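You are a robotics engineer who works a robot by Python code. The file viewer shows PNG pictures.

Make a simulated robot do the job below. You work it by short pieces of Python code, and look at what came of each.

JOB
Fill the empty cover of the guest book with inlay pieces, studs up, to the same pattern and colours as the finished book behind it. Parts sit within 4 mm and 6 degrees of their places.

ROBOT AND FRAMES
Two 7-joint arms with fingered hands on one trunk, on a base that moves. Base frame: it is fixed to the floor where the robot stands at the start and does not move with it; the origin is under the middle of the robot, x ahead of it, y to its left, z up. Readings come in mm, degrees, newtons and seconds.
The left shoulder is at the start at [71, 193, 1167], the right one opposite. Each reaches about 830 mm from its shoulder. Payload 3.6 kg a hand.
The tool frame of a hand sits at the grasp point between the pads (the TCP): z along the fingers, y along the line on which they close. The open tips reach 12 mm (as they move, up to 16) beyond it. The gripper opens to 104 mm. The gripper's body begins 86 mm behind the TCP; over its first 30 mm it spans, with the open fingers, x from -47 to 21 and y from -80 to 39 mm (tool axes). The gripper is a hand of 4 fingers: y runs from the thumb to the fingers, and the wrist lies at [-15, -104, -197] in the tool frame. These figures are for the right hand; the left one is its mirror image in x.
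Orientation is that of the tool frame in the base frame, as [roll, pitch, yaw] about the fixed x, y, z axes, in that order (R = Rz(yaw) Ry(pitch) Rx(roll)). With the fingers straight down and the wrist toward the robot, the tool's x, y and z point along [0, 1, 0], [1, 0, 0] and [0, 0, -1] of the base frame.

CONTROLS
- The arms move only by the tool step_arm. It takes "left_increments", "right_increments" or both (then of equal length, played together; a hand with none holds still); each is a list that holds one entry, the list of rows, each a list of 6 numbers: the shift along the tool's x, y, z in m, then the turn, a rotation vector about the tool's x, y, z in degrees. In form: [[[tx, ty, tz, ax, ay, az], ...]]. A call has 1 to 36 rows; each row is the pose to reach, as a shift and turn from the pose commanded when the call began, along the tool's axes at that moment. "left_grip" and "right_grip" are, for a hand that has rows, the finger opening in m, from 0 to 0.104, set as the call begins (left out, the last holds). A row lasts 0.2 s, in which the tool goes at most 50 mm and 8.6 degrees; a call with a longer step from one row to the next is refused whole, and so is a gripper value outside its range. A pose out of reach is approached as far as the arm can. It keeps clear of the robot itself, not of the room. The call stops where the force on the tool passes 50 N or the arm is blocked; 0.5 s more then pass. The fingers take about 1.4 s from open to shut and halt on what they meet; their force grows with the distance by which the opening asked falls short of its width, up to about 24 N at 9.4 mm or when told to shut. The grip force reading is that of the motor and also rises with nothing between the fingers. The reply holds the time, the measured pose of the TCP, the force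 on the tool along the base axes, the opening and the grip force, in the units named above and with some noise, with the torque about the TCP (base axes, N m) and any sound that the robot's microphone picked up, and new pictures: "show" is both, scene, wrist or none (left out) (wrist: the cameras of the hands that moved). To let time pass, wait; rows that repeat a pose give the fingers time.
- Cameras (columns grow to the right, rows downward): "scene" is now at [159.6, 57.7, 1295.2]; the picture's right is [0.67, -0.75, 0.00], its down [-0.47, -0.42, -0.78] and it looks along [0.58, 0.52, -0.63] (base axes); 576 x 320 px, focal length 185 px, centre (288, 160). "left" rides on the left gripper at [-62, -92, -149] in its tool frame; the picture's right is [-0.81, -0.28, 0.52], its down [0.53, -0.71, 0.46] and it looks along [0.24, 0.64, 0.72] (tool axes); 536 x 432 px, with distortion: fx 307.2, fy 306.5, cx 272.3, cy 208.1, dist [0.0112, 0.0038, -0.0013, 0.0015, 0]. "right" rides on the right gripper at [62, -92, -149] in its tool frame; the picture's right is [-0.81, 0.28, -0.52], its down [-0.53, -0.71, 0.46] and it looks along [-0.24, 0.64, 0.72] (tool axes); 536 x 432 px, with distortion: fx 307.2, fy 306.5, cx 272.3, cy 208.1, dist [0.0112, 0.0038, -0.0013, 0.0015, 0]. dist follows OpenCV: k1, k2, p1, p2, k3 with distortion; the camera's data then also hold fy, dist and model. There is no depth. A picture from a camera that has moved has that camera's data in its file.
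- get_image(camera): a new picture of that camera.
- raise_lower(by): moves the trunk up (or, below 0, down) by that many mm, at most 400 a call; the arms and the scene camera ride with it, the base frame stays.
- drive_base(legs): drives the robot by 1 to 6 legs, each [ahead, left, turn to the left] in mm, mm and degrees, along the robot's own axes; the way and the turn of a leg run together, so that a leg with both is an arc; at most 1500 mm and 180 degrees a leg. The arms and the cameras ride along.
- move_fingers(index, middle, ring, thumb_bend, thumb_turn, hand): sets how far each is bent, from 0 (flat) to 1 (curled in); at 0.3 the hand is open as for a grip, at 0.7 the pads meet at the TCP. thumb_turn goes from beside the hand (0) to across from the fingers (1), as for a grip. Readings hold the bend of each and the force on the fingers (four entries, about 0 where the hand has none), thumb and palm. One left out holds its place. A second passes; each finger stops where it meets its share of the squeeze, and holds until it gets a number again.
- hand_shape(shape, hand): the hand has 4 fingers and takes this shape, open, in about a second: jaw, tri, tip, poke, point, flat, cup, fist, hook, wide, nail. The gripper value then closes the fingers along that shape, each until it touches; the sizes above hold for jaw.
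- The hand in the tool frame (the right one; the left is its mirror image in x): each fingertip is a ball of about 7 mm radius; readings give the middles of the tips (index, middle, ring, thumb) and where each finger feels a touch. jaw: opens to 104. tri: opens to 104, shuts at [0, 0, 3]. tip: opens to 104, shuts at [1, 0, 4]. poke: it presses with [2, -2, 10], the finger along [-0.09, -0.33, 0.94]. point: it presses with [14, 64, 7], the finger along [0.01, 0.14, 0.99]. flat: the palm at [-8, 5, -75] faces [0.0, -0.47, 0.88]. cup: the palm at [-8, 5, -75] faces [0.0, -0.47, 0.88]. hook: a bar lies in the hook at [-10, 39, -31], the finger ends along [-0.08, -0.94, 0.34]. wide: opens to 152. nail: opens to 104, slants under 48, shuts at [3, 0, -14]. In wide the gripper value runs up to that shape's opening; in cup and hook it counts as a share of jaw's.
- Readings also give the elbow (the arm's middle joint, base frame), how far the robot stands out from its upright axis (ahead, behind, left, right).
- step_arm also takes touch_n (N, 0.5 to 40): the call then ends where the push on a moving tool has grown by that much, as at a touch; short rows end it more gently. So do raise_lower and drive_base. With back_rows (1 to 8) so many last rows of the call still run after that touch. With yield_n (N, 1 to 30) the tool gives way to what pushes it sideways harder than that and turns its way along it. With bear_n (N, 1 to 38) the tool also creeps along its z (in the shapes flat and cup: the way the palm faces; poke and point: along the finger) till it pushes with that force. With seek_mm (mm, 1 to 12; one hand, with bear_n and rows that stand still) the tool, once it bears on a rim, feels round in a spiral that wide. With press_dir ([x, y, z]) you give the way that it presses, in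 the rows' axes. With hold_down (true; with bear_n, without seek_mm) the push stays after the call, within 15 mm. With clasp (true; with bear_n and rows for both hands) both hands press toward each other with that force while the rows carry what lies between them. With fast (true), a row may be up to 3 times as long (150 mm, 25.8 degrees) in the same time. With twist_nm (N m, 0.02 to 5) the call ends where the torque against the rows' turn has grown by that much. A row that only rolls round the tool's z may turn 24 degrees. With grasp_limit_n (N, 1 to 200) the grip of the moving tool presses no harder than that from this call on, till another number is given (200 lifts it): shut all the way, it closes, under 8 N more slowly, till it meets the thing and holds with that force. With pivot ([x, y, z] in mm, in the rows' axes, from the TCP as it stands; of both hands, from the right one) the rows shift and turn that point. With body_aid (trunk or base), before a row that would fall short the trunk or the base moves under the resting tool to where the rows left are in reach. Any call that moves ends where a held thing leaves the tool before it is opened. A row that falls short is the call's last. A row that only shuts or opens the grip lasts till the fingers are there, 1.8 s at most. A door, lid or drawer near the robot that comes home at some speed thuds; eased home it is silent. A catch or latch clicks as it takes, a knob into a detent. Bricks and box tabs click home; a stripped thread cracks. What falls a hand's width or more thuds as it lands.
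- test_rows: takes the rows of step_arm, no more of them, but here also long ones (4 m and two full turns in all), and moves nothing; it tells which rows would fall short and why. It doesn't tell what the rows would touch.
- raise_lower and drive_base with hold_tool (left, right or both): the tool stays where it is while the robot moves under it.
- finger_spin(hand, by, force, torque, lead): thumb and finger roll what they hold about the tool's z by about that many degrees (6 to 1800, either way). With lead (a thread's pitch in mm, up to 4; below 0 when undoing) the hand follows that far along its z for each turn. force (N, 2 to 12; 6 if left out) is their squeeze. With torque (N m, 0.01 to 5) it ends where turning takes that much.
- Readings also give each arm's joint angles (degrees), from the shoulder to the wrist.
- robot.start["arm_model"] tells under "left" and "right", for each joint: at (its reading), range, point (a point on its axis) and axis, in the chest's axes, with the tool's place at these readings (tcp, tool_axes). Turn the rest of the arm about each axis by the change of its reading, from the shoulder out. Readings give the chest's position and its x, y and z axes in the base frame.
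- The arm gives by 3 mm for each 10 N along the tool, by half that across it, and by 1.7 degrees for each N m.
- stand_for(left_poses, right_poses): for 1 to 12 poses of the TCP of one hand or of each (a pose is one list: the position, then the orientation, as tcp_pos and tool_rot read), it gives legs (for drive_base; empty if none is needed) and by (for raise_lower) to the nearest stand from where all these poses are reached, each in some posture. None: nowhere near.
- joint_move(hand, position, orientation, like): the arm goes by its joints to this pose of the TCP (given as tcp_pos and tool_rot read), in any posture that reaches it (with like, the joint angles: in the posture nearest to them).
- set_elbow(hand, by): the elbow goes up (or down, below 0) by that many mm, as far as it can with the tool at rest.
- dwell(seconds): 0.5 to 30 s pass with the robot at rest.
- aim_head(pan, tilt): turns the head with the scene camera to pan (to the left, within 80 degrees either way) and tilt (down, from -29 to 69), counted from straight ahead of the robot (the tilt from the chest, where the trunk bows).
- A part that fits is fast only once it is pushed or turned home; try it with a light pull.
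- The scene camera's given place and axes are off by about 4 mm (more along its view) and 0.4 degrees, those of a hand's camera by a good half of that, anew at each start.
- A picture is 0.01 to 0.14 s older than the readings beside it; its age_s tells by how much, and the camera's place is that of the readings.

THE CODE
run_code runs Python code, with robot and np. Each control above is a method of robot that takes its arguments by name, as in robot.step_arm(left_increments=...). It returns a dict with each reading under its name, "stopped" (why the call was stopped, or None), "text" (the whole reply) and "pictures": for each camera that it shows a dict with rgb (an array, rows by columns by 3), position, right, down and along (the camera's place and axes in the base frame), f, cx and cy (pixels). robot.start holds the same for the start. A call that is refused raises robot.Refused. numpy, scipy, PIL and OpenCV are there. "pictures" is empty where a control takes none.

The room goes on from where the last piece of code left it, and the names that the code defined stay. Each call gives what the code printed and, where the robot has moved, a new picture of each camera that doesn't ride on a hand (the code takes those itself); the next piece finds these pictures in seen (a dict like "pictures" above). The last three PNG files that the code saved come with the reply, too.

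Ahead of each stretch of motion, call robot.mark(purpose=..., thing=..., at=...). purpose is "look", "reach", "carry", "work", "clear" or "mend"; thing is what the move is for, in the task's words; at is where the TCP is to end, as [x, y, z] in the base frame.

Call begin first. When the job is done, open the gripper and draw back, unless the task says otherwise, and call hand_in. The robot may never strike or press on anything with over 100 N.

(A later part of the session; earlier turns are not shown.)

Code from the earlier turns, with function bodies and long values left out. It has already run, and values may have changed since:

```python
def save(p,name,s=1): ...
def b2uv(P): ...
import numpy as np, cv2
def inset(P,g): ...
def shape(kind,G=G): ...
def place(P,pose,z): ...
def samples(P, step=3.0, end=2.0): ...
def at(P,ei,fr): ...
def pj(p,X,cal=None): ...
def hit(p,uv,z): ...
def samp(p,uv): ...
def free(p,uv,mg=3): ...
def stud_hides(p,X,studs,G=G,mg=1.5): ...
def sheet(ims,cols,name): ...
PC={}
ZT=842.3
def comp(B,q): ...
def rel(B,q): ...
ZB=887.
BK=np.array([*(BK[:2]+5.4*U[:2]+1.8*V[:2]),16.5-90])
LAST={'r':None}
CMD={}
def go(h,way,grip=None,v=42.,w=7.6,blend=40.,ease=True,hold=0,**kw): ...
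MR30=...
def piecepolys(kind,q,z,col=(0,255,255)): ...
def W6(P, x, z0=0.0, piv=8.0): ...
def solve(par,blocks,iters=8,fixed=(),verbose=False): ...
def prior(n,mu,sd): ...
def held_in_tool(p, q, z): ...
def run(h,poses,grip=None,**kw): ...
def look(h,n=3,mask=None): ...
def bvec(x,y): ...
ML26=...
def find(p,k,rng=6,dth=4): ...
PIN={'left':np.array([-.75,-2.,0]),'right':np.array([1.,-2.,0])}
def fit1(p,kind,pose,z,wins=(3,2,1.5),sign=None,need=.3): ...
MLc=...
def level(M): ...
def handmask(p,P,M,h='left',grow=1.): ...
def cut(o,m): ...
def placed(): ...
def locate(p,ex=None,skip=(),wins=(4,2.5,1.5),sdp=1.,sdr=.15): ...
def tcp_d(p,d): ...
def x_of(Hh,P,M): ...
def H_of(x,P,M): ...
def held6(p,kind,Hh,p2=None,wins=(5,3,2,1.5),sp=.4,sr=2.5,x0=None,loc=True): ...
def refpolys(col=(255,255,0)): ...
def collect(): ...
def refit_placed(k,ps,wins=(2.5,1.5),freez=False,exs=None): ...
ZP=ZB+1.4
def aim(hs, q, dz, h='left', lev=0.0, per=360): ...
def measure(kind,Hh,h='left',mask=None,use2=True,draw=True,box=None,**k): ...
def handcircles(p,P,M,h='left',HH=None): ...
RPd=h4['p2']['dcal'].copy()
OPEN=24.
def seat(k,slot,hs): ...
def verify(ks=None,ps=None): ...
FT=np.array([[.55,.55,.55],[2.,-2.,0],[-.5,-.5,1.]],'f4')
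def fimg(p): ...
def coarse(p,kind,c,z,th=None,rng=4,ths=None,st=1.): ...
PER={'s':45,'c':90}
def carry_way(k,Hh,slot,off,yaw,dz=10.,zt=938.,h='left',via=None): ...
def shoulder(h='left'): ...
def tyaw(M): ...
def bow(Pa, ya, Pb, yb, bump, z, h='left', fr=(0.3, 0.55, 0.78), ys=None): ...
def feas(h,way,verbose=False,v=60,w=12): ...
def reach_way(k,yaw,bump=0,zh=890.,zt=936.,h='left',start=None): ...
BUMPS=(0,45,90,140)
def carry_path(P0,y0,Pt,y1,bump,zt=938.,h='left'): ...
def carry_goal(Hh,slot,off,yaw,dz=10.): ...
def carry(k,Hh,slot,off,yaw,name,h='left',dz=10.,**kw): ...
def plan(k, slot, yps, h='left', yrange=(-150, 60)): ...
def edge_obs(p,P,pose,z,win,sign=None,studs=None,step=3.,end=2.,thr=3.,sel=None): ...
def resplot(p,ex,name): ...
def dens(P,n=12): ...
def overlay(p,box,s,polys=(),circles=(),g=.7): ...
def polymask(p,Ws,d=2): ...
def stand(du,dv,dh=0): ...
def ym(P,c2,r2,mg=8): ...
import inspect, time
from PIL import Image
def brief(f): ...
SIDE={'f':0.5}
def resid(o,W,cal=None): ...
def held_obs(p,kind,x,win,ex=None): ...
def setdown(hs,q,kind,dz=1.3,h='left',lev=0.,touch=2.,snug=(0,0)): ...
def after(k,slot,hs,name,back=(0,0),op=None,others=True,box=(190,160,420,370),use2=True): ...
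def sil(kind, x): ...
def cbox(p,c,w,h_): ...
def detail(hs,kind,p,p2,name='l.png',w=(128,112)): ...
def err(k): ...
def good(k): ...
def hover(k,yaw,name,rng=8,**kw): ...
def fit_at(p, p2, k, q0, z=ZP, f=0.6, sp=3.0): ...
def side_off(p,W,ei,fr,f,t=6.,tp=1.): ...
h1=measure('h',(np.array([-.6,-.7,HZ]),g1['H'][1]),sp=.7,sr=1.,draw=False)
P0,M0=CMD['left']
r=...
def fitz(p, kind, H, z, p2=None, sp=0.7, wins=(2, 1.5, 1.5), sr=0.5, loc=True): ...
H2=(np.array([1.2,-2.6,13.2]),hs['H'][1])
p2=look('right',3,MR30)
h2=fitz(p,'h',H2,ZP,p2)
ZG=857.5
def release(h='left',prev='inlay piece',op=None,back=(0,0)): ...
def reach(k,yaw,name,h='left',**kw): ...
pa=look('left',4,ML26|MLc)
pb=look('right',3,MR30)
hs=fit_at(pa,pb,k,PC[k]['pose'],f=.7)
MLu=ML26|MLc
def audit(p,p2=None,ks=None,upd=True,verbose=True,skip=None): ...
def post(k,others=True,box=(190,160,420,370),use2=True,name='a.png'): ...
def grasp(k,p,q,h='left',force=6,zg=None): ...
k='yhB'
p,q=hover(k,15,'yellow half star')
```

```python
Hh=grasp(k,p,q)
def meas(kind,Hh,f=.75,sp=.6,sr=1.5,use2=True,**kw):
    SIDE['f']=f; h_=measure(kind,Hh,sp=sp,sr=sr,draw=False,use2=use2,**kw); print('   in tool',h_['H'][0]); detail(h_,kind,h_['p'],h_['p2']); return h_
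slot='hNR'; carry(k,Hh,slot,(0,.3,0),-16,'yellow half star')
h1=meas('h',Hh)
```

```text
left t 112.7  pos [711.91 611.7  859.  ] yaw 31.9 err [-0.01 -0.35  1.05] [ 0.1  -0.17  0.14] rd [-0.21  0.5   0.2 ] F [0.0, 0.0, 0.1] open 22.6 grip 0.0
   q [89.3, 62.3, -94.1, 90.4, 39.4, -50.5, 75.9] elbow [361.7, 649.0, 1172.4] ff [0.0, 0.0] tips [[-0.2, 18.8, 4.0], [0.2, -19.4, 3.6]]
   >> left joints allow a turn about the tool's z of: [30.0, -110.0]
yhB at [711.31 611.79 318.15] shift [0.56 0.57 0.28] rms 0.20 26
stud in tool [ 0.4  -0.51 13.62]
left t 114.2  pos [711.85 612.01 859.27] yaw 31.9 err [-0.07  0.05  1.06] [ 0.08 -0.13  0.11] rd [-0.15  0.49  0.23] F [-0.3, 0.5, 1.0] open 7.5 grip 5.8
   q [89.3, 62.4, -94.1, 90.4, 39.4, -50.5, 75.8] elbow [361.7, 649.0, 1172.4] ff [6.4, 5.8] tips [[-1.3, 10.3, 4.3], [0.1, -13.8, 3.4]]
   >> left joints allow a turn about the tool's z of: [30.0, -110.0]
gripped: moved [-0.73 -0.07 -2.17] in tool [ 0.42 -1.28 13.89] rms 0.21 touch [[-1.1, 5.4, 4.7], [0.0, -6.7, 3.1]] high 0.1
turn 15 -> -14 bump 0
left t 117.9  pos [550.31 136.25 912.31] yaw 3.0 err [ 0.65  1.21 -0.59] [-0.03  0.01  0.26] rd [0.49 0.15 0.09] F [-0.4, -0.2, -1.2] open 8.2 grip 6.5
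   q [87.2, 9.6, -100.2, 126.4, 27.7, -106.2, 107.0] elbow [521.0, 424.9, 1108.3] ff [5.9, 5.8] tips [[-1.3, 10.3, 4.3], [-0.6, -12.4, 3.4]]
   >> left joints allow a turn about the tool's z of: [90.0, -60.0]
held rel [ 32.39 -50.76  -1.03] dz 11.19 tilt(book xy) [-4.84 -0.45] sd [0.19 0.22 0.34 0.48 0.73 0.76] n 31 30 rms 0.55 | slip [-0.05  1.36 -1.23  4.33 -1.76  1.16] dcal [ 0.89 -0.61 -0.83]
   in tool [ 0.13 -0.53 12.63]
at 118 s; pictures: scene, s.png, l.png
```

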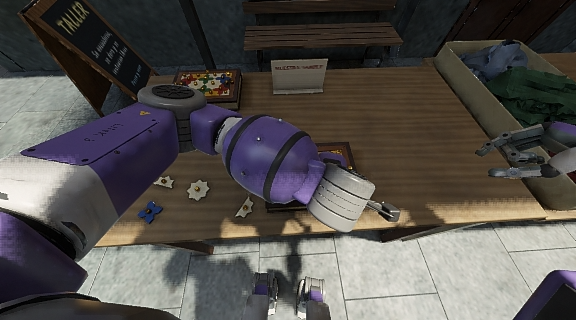

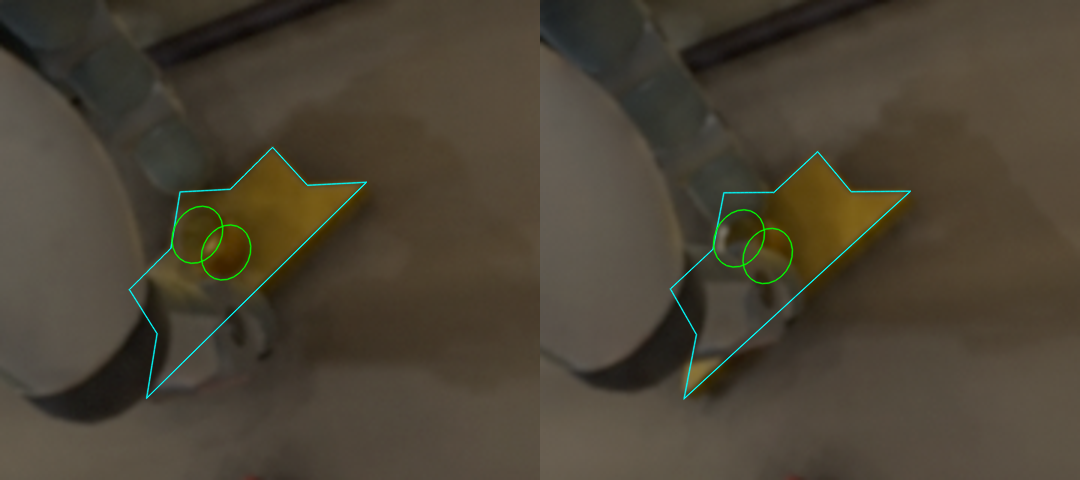

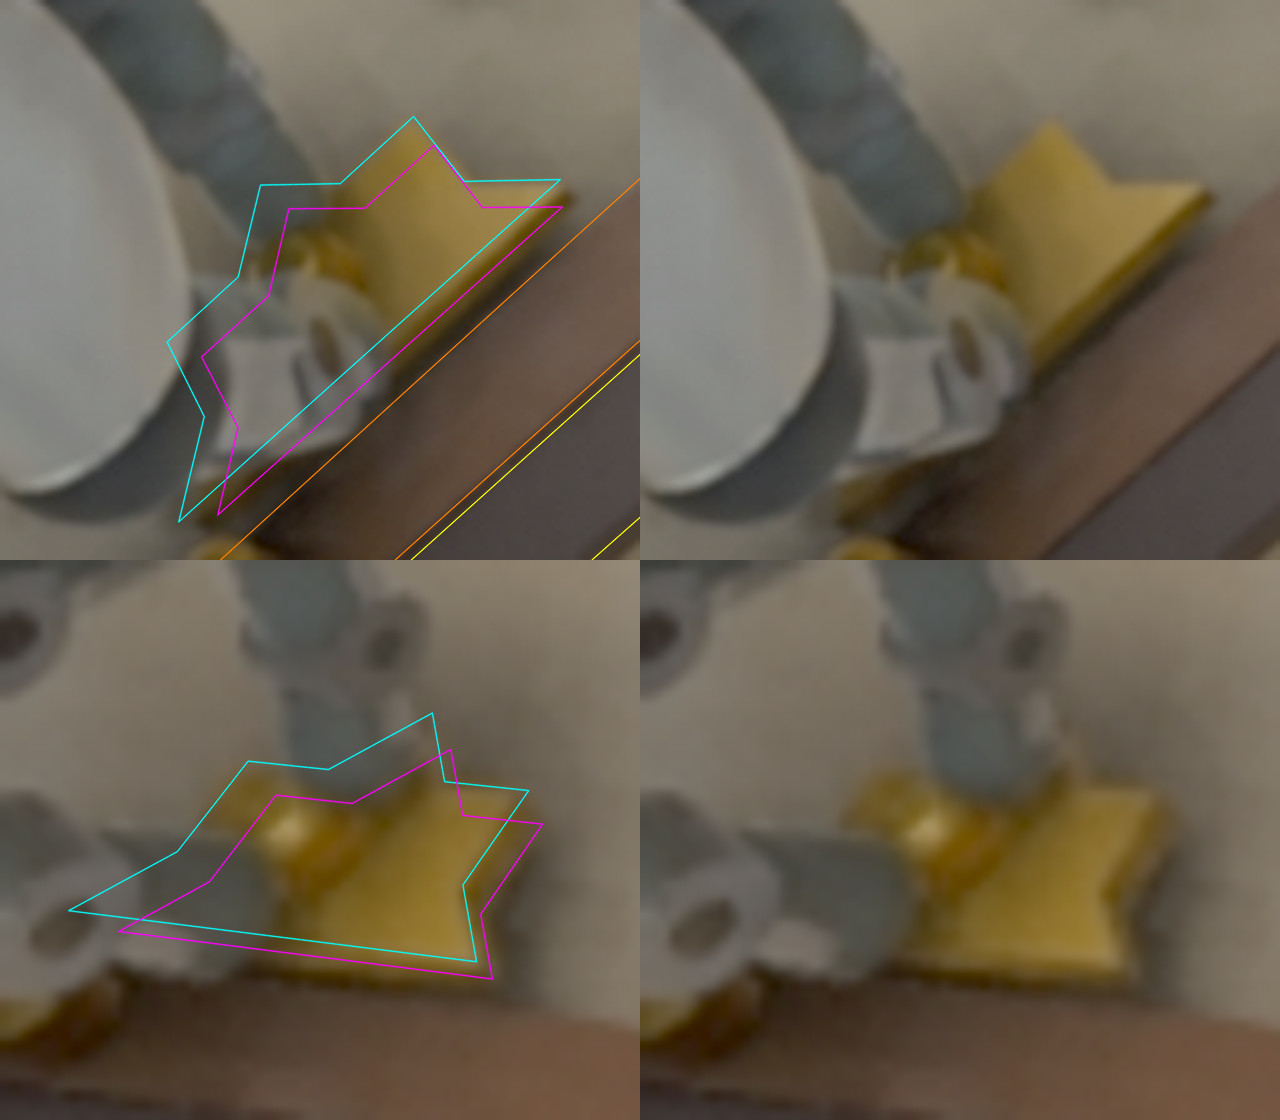

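```python
from scipy.special import ndtr
print(FT)
def edges2(p,X,T,off,win,cin,sig=(.95,1.5,1.5)):
    uv=pj(p,X); t=pj(p,X+T*.5)-uv; t/=np.linalg.norm(t,axis=1)[:,None]; n=np.c_[t[:,1],-t[:,0]]*NSIGN
    w=np.clip(((pj(p,X+off)-uv)*n).sum(1),0,None); ss=np.arange(-win-.25,win+.26,.25); al=np.array([.25,.4,.55,.7,.85,1.])
    out=np.zeros(len(X)); ok=np.zeros(len(X),bool); gg=np.zeros(len(X))
    for i in range(len(X)):
        ts=np.arange(-win-1.8,w[i]+win+1.81,.5); q=uv[i]+ts[:,None,None]*n[i]+np.array([-1,0,1.])[None,:,None]*t[i]
        fr_=free(p,q[:,1],1)
        if fr_.mean()<.85: continue
        I=samp(p,q).mean(1); wt=fr_*1.; E=np.zeros((len(ss),len(al))); con=np.zeros_like(E)
        for c in range(3):
            a=ndtr((ts[None]-ss[:,None])/sig[c]); b=ndtr((ts[None]-ss[:,None]-w[i])/sig[c])
            A=((1-a)[:,None]+al[None,:,None]*(a-b)[:,None]); B=np.broadcast_to(b[:,None],A.shape); y=I[:,c]; lam=.25
            aa=(A*A*wt).sum(2)+lam; ab=(A*B*wt).sum(2); bb=(B*B*wt).sum(2)+1e-6; ay=(A*y*wt).sum(2)+lam*cin[i,c]; by=(B*y*wt).sum(2); D=aa*bb-ab**2
            ca=(ay*bb-by*ab)/D; cb=(by*aa-ay*ab)/D; E+=((y*y*wt).sum()+lam*cin[i,c]**2-ca*ay-cb*by); con+=(ca-cb)**2
        e=E.min(1); j=e.argmin()
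        if j in (0,len(ss)-1): continue
        cv=e[j-1]-2*e[j]+e[j+1]; out[i]=ss[j]+(.125*(e[j-1]-e[j+1])/cv if cv>0 else 0)
        gg[i]=np.sqrt(con[j,E[j].argmin()]); ok[i]=gg[i]>6 and np.sqrt(e[j]/wt.sum())<.2*gg[i]+1
    return uv+out[:,None]*n,n,ok&free(p,uv),gg
_held_obs1=held_obs
def held_obs(p,kind,x,win,ex=None):
    global NSIGN
    if win>2.5 or not SIDE.get('two',True): return _held_obs1(p,kind,x,win,ex)
    P=shape(kind); W=W6(P,x); ei,fr=samples(P,2.,1.8); Xi=W6(at(inset(P,2.5),ei,fr),x); st=[tuple(W6(np.zeros((1,2)),x)[0])]
    m0=p.get('mask')
    if ex is not None: p['mask']=ex if m0 is None else m0|ex
    uv=pj(p,Xi); ok=free(p,uv)&~stud_hides(p,Xi,st); o=dict(p=p,ei=ei[:0],fr=fr[:0],uv=uv[:0],n=uv[:0],g=fr[:0],tot=len(ei))
    if ok.sum()>=3:
        col=samp(p,uv); X=at(W,ei,fr); w=np.exp(-.5*(np.linalg.norm(X[:,None]-Xi[ok][None],axis=2)/5)**2)+1e-12; cin=(w@col[ok])/w.sum(1)[:,None]
        T=W[(ei+1)%len(W)]-W[ei]; T/=np.linalg.norm(T,axis=1)[:,None]; off,vis=side_off(p,W,ei,fr,1.)
        t=pj(p,X+T*.5)-pj(p,X); NSIGN=np.sign(((pj(p,X)-uv)*np.c_[t[:,1],-t[:,0]]).sum())
        u2,n,k_,g=edges2(p,X,T,off,win,cin); k_&=~stud_hides(p,X,st)
        if len(placed()): k_&=~stud_hides(p,X,[(*PC[j]['pose'][:2],ZP) for j in placed() if not PC[j].get('held')])
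        o=dict(p=p,ei=ei[k_],fr=fr[k_],uv=u2[k_],n=n[k_],g=g[k_],tot=len(ei),vis=vis[k_])
    p['mask']=m0; return o
SIDE['f']=.4
for two in (False,True):
    SIDE['two']=two
    for sr in (.7,2.): hs=held6(h1['p'],'h',(np.array([.2,-1,12.8]),Hh[1]),h1['p2'],sp=.6,sr=sr); print('   ',hs['H'][0])
print(hs['o']['ei'],hs['o']['vis'].astype(int),resid(hs['o'],hs['W']).round(1)); print(hs['o2']['ei'],hs['o2']['vis'].astype(int),resid(hs['o2'],hs['W']).round(1))
detail(hs,'h',h1['p'],h1['p2'])
```

```text
[[ 0.55  0.55  0.55]
 [ 2.   -2.    0.  ]
 [-0.5  -0.5   1.  ]]
held rel [ 32.53 -51.39  -0.42] dz 11.76 tilt(book xy) [-1.45 -0.1 ] sd [0.19 0.21 0.33 0.34 0.52 0.57] n 31 32 rms 0.42 | slip [-0.3   0.06 -0.7   1.14 -0.54  0.55] dcal [ 0.81 -0.6  -0.86]
    [-0.17 -1.1  12.1 ]
held rel [ 32.58 -51.44  -0.76] dz 11.63 tilt(book xy) [-3.3  -0.69] sd [0.19 0.22 0.35 0.5  0.77 0.81] n 31 31 rms 0.28 | slip [-0.19  0.23 -0.6   2.78 -1.61  0.9 ] dcal [ 0.94 -0.63 -0.81]
    [-0.21 -1.16 12.18]
held rel [ 32.61 -51.86  -0.07] dz 11.28 tilt(book xy) [-0.43 -0.06] sd [0.21 0.22 0.36 0.4  0.56 0.57] n 25 25 rms 0.24 | slip [-0.5  -0.53 -0.26  0.16 -0.28  0.2 ] dcal [ 0.93 -0.63 -0.81]
    [-0.34 -1.56 12.54]
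held rel [ 32.64 -51.8   -0.17] dz 11.13 tilt(book xy) [-0.57 -0.32] sd [0.23 0.24 0.4  0.58 0.92 0.91] n 25 25 rms 0.24 | slip [-0.47 -0.48 -0.15  0.24 -0.57  0.31] dcal [ 1.   -0.64 -0.79]
    [-0.35 -1.51 12.65]
[0 0 0 0 1 1 1 1 2 2 2 2 8 8 8 8 8 8 8 8 8 8 8 8 8] [0 0 0 0 0 0 0 0 0 0 0 0 1 1 1 1 1 1 1 1 1 1 1 1 1] [-0.4  0.   0.1  0.1 -0.3 -0.2  0.1  0.2 -0.1 -0.  -0.1  0.1  0.5 -0.5 -0.1 -0.1 -0.2  0.3 -0.  -0.  -0.1  0.2  0.4  0.4 -0.1]
[0 0 0 0 1 1 1 1 2 2 2 2 5 6 8 8 8 8 8 8 8 8 8 8 8] [1 1 1 1 1 1 1 1 0 0 0 0 0 0 1 1 1 1 1 1 1 1 1 1 1] [ 0.7 -0.2 -0.2 -0.1  0.2 -0.  -0.  -0.  -0.1  0.1  0.2  0.2  0.1 -0.3 -1.4 -1.1 -0.9 -0.7 -0.7 -0.6 -0.4 -0.2 -0.1  1.  -0.1]
at 118 s; pictures: l.png
```

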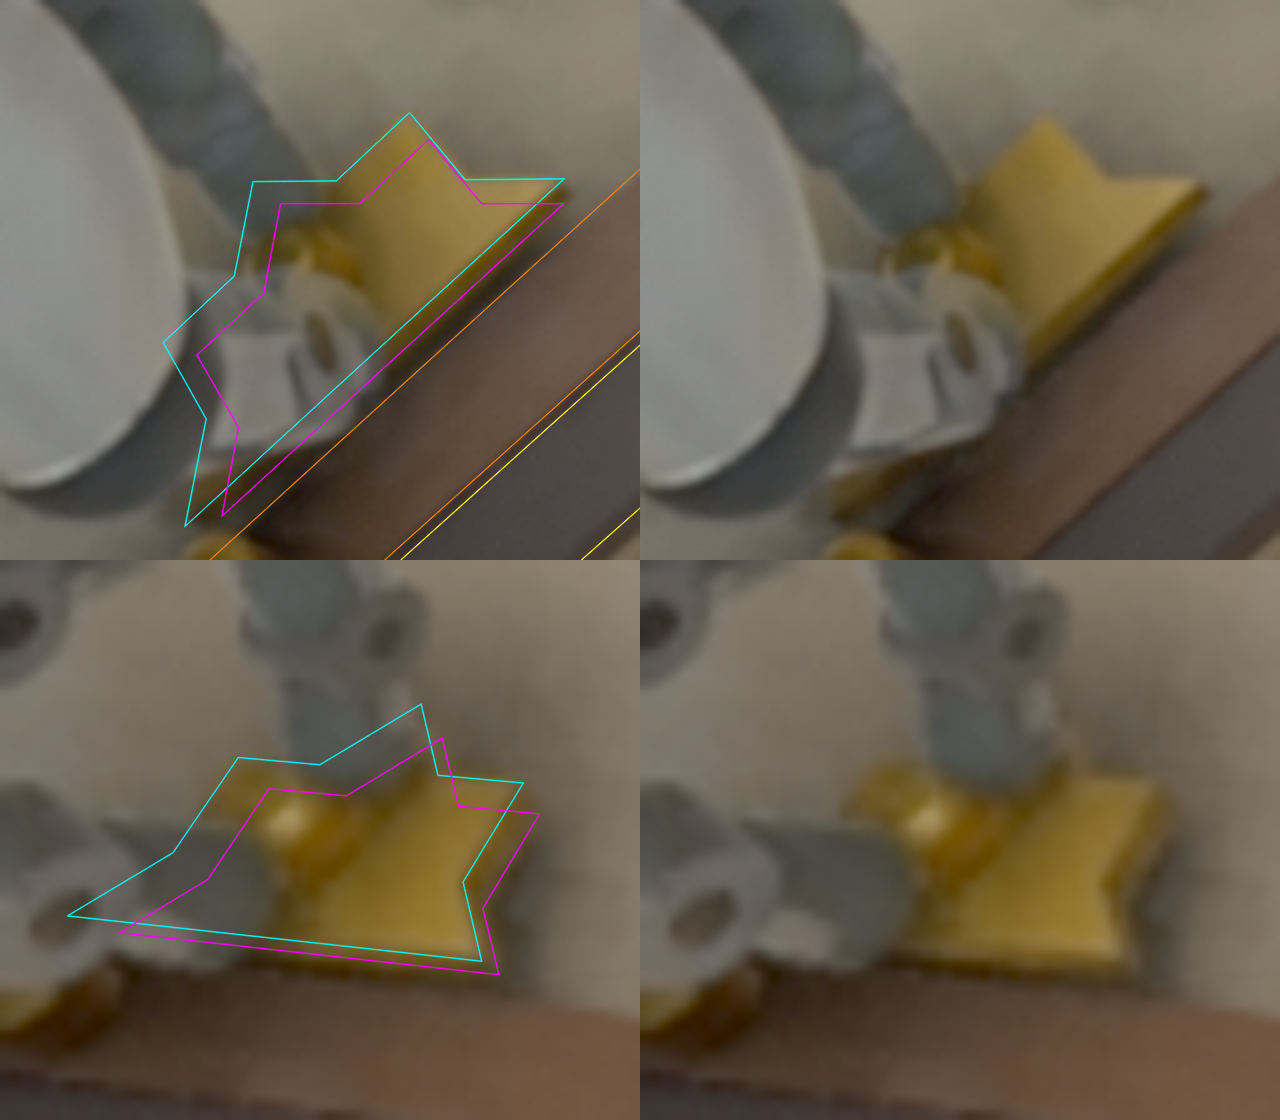

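```python
def meas(kind,Hh,sp=.6,sr=1.2,use2=True,**kw):
    SIDE['f']=.5; h_=measure(kind,Hh,sp=sp,sr=sr,draw=False,use2=use2,**kw); print('   in tool',h_['H'][0]); detail(h_,kind,h_['p'],h_['p2']); return h_
hs=held6(h1['p'],'h',(np.array([-.3,-1.3,12.6]),Hh[1]),h1['p2'],sp=.6,sr=1.2); hs['cmd']=h1['cmd']
r=setdown(hs,(32.1,-51.7,0),'h',snug=(0,-1.0),dz=1.5); print(r['stopped'])
h2=meas('h',hs['H'],sp=.5)
```

```text
held rel [ 32.7  -51.98  -0.1 ] dz 11.45 tilt(book xy) [-0.57 -0.1 ] sd [0.22 0.23 0.38 0.5  0.77 0.77] n 25 25 rms 0.24 | slip [-0.09 -0.33 -0.27  0.29 -0.36  0.24] dcal [ 1.   -0.64 -0.79]
left t 119.6  pos [548.99 135.65 902.57] yaw 3.0 err [-0.2  -0.48 -0.02] [-0.02  0.   -0.01] rd [ 0.41 -0.85 -0.27] F [0.5, 0.2, -0.5] open 9.0 grip 6.6
   q [86.3, 9.9, -101.4, 125.7, 26.1, -105.1, 107.1] elbow [516.2, 427.8, 1103.0] ff [6.0, 5.7] tips [[-1.3, 10.3, 4.3], [-1.6, -12.8, 2.4]]
   >> left joints allow a turn about the tool's z of: [90.0, -60.0]
None
held rel [ 32.01 -51.94  -0.04] dz 1.15 tilt(book xy) [-1.23  0.65] sd [0.23 0.21 0.35 0.55 0.78 0.77] n 24 25 rms 0.19 | slip [ 0.23  0.46 -0.11  0.84  0.59 -0.07] dcal [ 0.39 -0.42  0.47]
   in tool [-0.13 -1.34 12.22]
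at 120 s; pictures: scene, l.png
```

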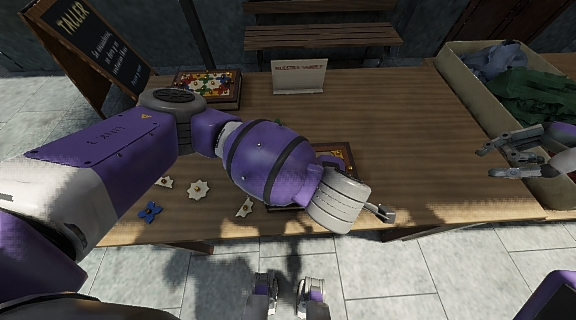

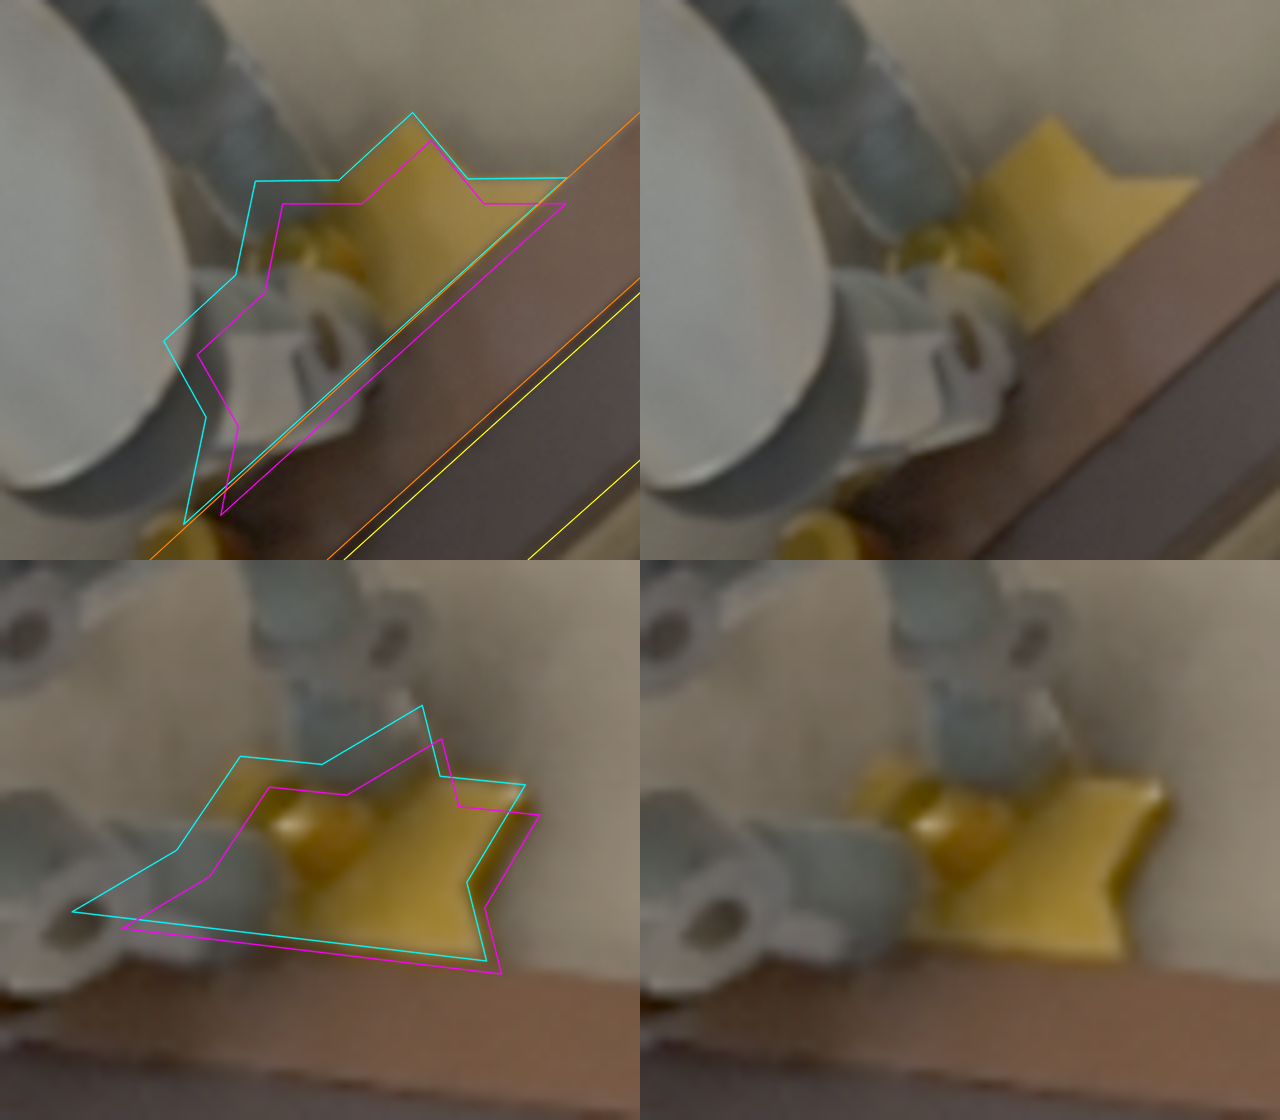

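```python
pa,pb=after(k,slot,h2,'yellow half star')
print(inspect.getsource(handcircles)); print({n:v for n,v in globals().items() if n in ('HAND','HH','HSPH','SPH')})
brief(handmask)
```

```text
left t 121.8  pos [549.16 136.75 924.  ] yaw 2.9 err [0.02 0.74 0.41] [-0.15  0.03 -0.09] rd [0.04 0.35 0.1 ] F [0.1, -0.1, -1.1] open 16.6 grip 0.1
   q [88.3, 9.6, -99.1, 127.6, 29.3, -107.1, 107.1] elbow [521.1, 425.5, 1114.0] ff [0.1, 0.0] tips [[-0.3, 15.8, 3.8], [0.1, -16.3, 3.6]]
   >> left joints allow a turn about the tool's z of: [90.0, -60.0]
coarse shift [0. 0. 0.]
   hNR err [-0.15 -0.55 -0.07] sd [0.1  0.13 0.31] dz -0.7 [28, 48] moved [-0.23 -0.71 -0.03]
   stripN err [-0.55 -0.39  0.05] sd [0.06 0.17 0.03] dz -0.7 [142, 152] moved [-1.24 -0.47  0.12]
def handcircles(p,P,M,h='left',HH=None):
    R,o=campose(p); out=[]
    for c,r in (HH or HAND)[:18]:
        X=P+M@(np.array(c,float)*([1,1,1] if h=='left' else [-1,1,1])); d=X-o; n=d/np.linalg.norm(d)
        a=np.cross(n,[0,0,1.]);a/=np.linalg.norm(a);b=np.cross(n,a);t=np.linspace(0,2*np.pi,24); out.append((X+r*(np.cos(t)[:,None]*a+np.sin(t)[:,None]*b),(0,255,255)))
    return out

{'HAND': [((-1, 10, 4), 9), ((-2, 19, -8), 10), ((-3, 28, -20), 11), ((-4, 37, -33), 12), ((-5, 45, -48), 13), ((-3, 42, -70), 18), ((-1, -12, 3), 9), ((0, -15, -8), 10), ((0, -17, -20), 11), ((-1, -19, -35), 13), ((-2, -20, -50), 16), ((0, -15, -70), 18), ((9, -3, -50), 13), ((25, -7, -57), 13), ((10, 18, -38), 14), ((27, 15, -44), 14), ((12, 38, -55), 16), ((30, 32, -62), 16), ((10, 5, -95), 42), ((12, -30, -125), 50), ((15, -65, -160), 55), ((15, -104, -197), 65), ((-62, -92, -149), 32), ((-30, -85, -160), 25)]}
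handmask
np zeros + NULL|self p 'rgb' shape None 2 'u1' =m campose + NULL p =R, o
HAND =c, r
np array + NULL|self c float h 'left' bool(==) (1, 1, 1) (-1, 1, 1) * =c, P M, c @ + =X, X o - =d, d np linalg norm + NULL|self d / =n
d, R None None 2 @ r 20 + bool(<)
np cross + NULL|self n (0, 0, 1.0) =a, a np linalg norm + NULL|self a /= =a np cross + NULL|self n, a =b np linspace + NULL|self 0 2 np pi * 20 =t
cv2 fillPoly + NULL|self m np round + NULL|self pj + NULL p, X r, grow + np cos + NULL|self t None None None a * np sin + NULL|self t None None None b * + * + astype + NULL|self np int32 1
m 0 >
at 122 s; pictures: scene
```

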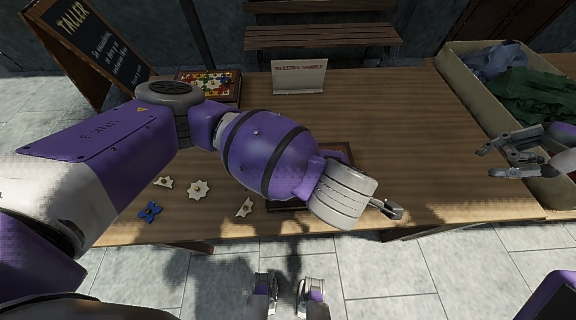

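```python
_post=post
def post(k,others=True,box=(195,160,405,370),use2=True,name='a.png'): return _post(k,others,(195,160,405,370),use2,name)
Image.open('a.png').resize((1400,426)).save('a.png')
plan('wqA','qNR',[0,15,30])
k='wqA'; p,q=hover(k,20,'white quarter star')
```

```text
wqA pick 0 bump 0 -> qNR [(-112, 0)]
wqA pick 15 bump 0 -> qNR [(-97, 0)]
wqA pick 30 bump 0 -> qNR [(-82, 0)]
bump 0
left t 125.8  pos [640.95 794.92 890.12] yaw 36.7 err [ 0.24 -0.09  0.12] [-0.3   0.05 -0.02] rd [ 0.15 -0.02  0.28] F [0.2, -0.4, 0.1] open 23.4 grip 0.1
   q [93.3, 76.3, -96.7, 73.9, 65.7, -34.9, 44.1] elbow [295.5, 670.0, 1206.2] ff [0.0, 0.1] tips [[0.3, 18.7, 3.7], [0.1, -20.4, 3.3]]
   >> left joints allow a turn about the tool's z of: [10.0, -100.0]
wqA at [641.26 795.11 126.1 ] shift [ 1.23  0.85 -3.1 ] rms 0.41 27
at 126 s; pictures: scene, a.png, l.png
```

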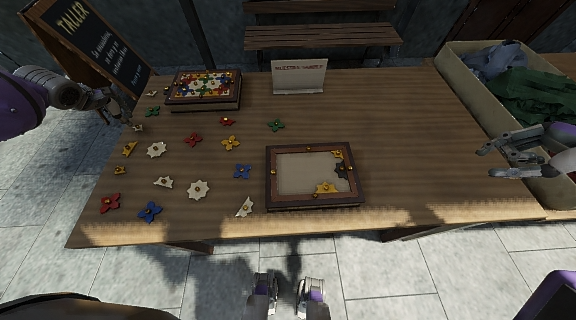

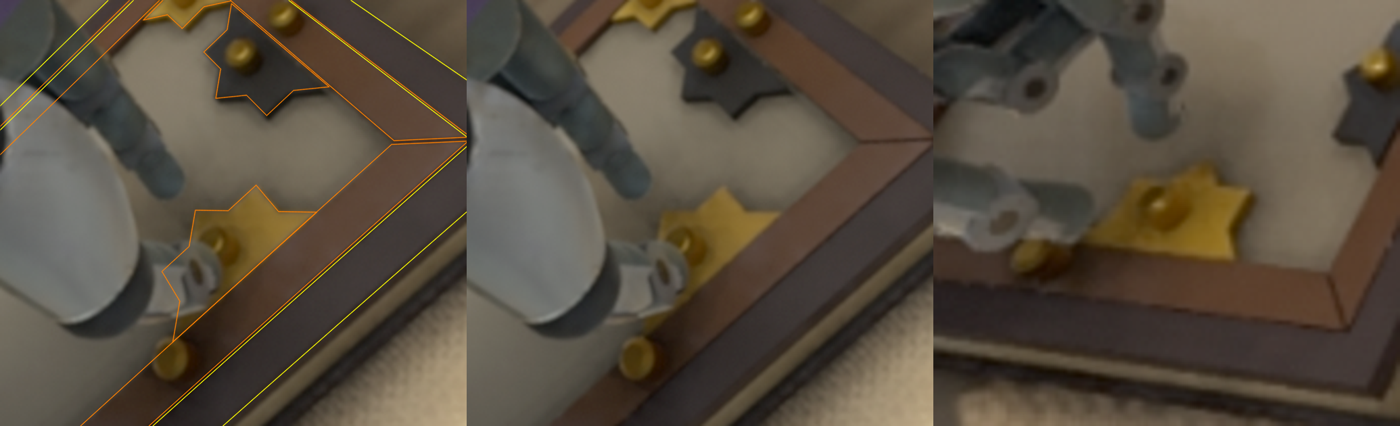

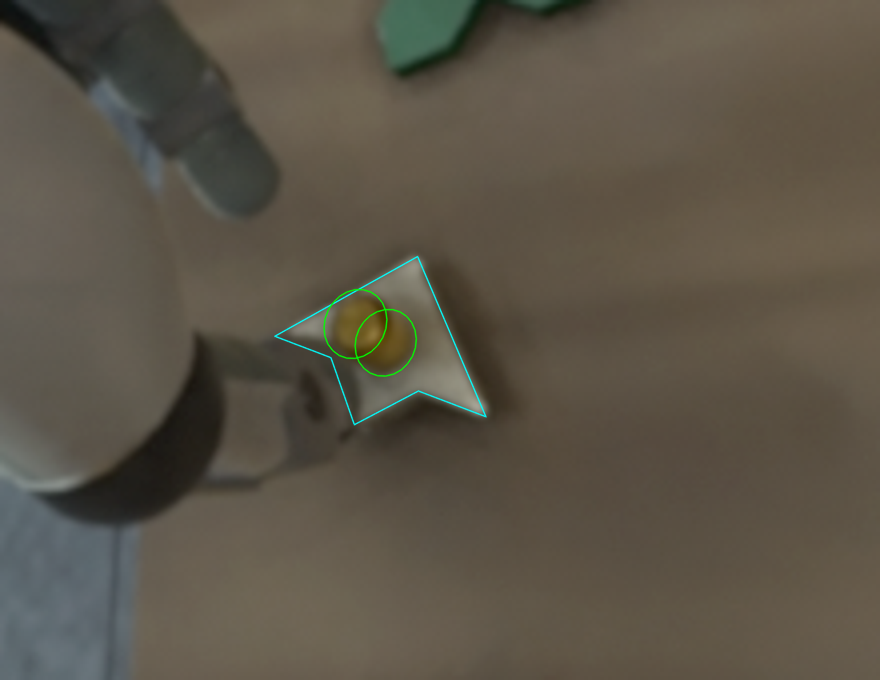

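```python
P_wqA=p
Hh=grasp(k,p,q)
slot='qNR'; carry(k,Hh,slot,(-.2,.3,0),-90,'white quarter star')
h1=meas('q',(np.r_[Hh[0][:2],12.3],Hh[1]))
save(P_wqA,'w.png',2)
```

```text
left t 127.0  pos [642.28 796.22 857.68] yaw 36.7 err [0.43 0.31 0.2 ] [ 0.06 -0.07  0.02] rd [ 0.22 -0.82 -0.18] F [0.0, -0.1, 0.0] open 23.4 grip 0.1
   q [89.1, 73.4, -97.4, 70.2, 63.6, -30.3, 47.0] elbow [307.7, 666.5, 1192.0] ff [0.1, 0.1] tips [[0.3, 18.7, 3.7], [0.1, -20.4, 3.3]]
   >> left joints allow a turn about the tool's z of: [0.0, -90.0]
wqA at [641.51 796.37 127.53] shift [0.25 1.26 1.43] rms 0.46 22
stud in tool [ 0.58 -0.55 12.3 ]
left t 128.5  pos [642.17 796.52 858.  ] yaw 36.7 err [0.21 0.53 0.47] [ 0.06 -0.06  0.03] rd [ 0.23 -0.82 -0.2 ] F [0.2, -0.6, 0.0] open 8.9 grip 6.1
   q [89.2, 73.4, -97.4, 70.2, 63.6, -30.3, 47.0] elbow [307.7, 666.5, 1192.0] ff [5.7, 5.8] tips [[-1.0, 10.7, 4.6], [-0.3, -12.9, 3.3]]
   >> left joints allow a turn about the tool's z of: [0.0, -90.0]
gripped: moved [-1.05 -0.63 -1.11] in tool [ 0.39 -1.86 12.62] rms 0.51 touch [[0.3, 5.5, 4.1], [0.3, -7.0, 2.4]] high -0.7
turn 20 -> -90 bump 0
left t 133.4  pos [563.    83.49 909.05] yaw -73.0 err [-0.58 -0.35 -2.58] [ 0.35  0.23 -0.11] rd [ 0.1  -0.69 -0.25] F [-0.7, -0.3, 0.9] open 5.3 grip 5.7
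   q [96.8, 17.7, -101.5, 113.9, 56.6, -47.1, 24.6] elbow [523.0, 469.2, 1160.4] ff [5.9, 5.9] tips [[-1.4, 10.0, 4.4], [-1.0, -11.6, 2.7]]
   >> left joints allow a turn about the tool's z of: [180.0, -140.0]
held rel [ 84.94 -53.35  91.76] dz 8.28 tilt(book xy) [-0.26  0.68] sd [0.27 0.34 0.52 0.67 1.06 1.15] n 18 13 rms 0.56 | slip [-0.14 -0.12 -0.07  0.16 -0.17 -1.89] dcal [ 0.11 -1.5   0.27]
   in tool [ 0.23 -2.   12.23]
at 133 s; pictures: scene, s.png, l.png, w.png
```

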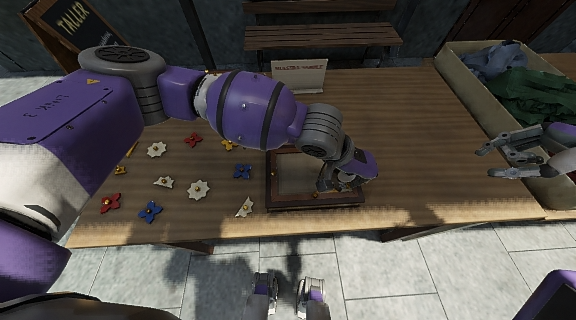

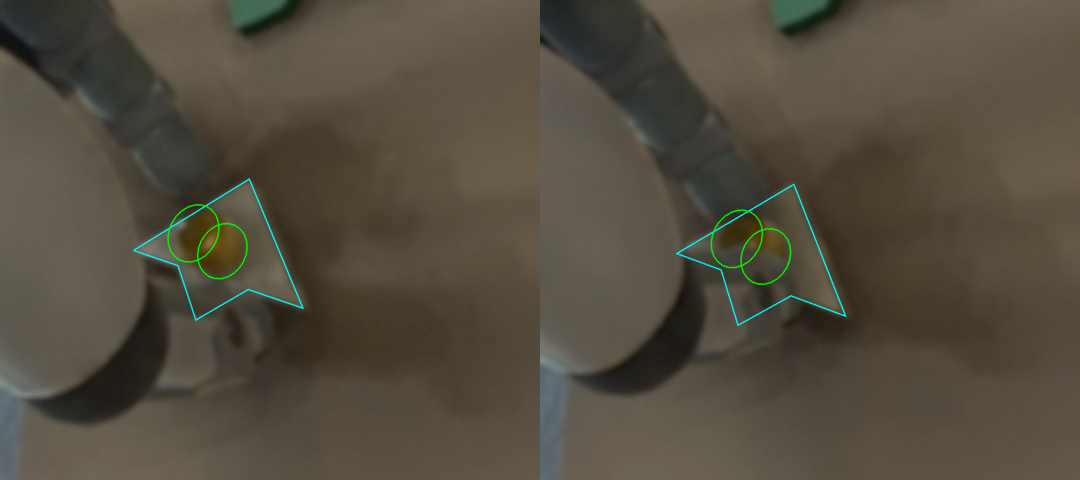

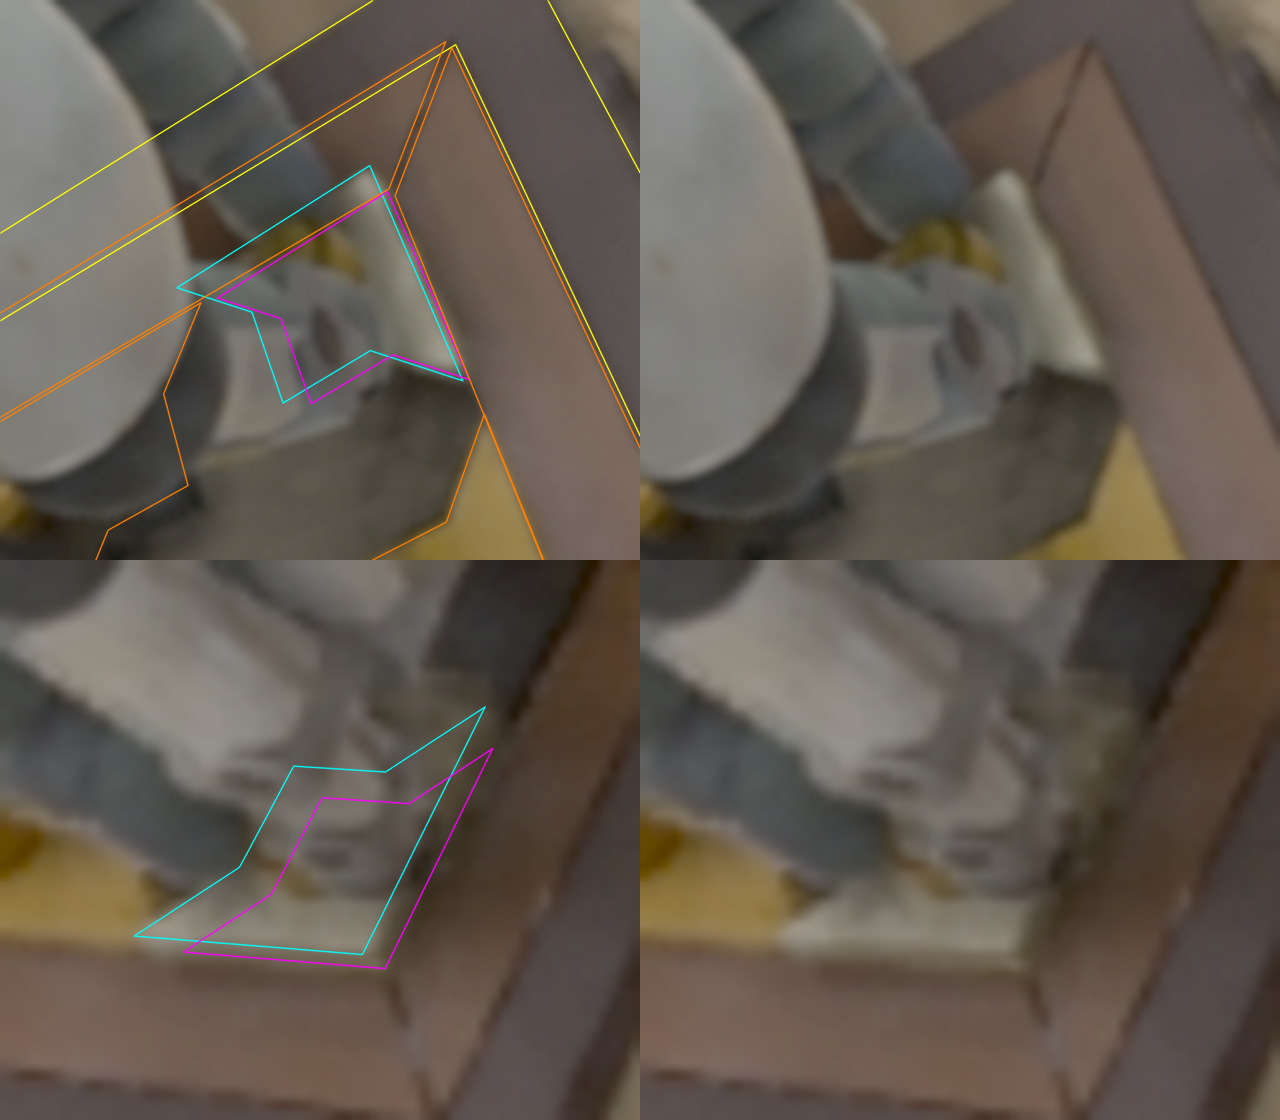

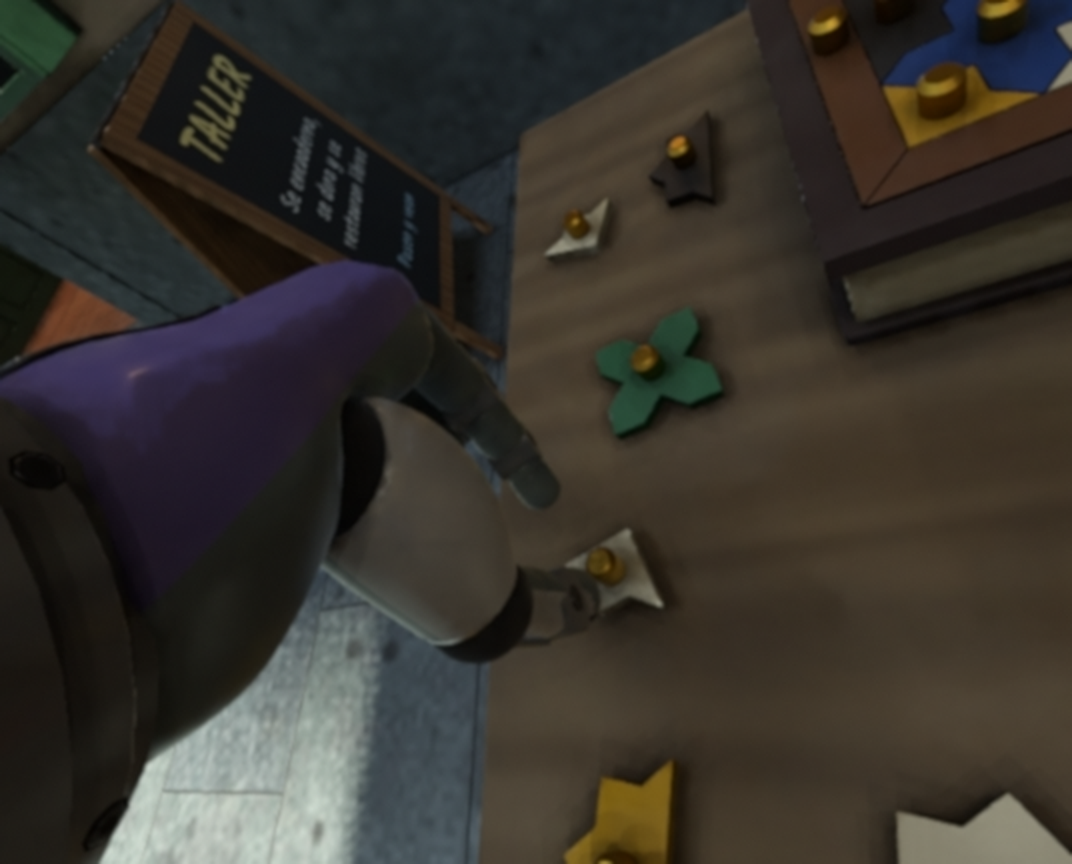

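```python
def setdown(hs,q,kind,dz=1.5,h='left',lev=0.,touch=2.,snug=(0,0)):
    P,M=aim(hs,q,dz,h,lev,PER.get(kind,360)); top=hs['c'][2]-ZB-dz; sv=bvec(*snug)
    z1=max(top-1.5,7.2) if top>6.4 else None
    ps=[(P+[0,0,z1],M)] if z1 else []
    ps+=[(P+[0,0,z]+sv*np.clip((4.-z)/3.2,0,1),M) for z in (6.2,4.6,3.1,1.8,.8,0) if z<(z1-.8 if z1 else top-.3) or z==0]
    return run(h,ps,touch_n=touch)
r=setdown(h1,(84.0,-51.8,90),'q',snug=(.7,-.7)); print(r['stopped'])
h2=meas('q',h1['H'],sp=.5)
p=P_wqA; c=hit(p,np.array([[684/2,163/2]]),ZT)[0]; print(c,b2uv(c))
qd=coarse(p,'h',c,ZT,rng=5); qd,o,rms=fit1(p,'h',qd,ZT); print('dhB',qd,b2uv(np.r_[qd[:2],0]),rel(BK,qd)[2],rms)
qw=find(p,'wqB',rng=6,dth=12); qg=find(p,'gcA',rng=6,dth=8)
overlay(p,(250,30,400,230),5,piecepolys('h',qd,ZT)+piecepolys('q',qw,ZT)+piecepolys('c',qg,ZT)).save('w.png')
```

```text
left t 135.1  pos [563.16  83.41 902.76] yaw -74.5 err [-0.76 -0.68 -0.54] [-0.05 -0.01  0.21] rd [0.04 0.09 0.24] F [-0.6, 0.6, 0.4] open 4.6 grip 5.9
   q [96.4, 17.8, -102.2, 112.9, 57.5, -45.5, 21.9] elbow [523.7, 471.7, 1158.6] ff [5.3, 5.5] tips [[-0.4, 9.0, 5.2], [-0.5, -13.4, 2.7]]
   >> left joints allow a turn about the tool's z of: [180.0, -150.0]
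None
held rel [ 84.49 -52.99  89.08] dz 2.12 tilt(book xy) [0.1  1.11] sd [0.24 0.31 0.49 0.61 1.04 1.17] n 18 12 rms 0.19 | slip [ 0.21 -0.36  0.13  0.67  0.26  1.13] dcal [ 0.08 -1.4  -0.07]
   in tool [ 0.48 -2.45 12.36]
[840.75 806.1  845.38] [1030.37  543.13]
dhB [842.45 806.17  12.34] [1032.03  542.73] 85.52968395019406 0.4243298414593934
wqB at [809.86 856.5    1.16] shift [0.65 2.06 0.26] rms 0.33 39
gcA at [724.85 797.43  71.27] shift [0.43 0.99 1.91] rms 0.16 61
at 135 s; pictures: scene, l.png, w.png
```

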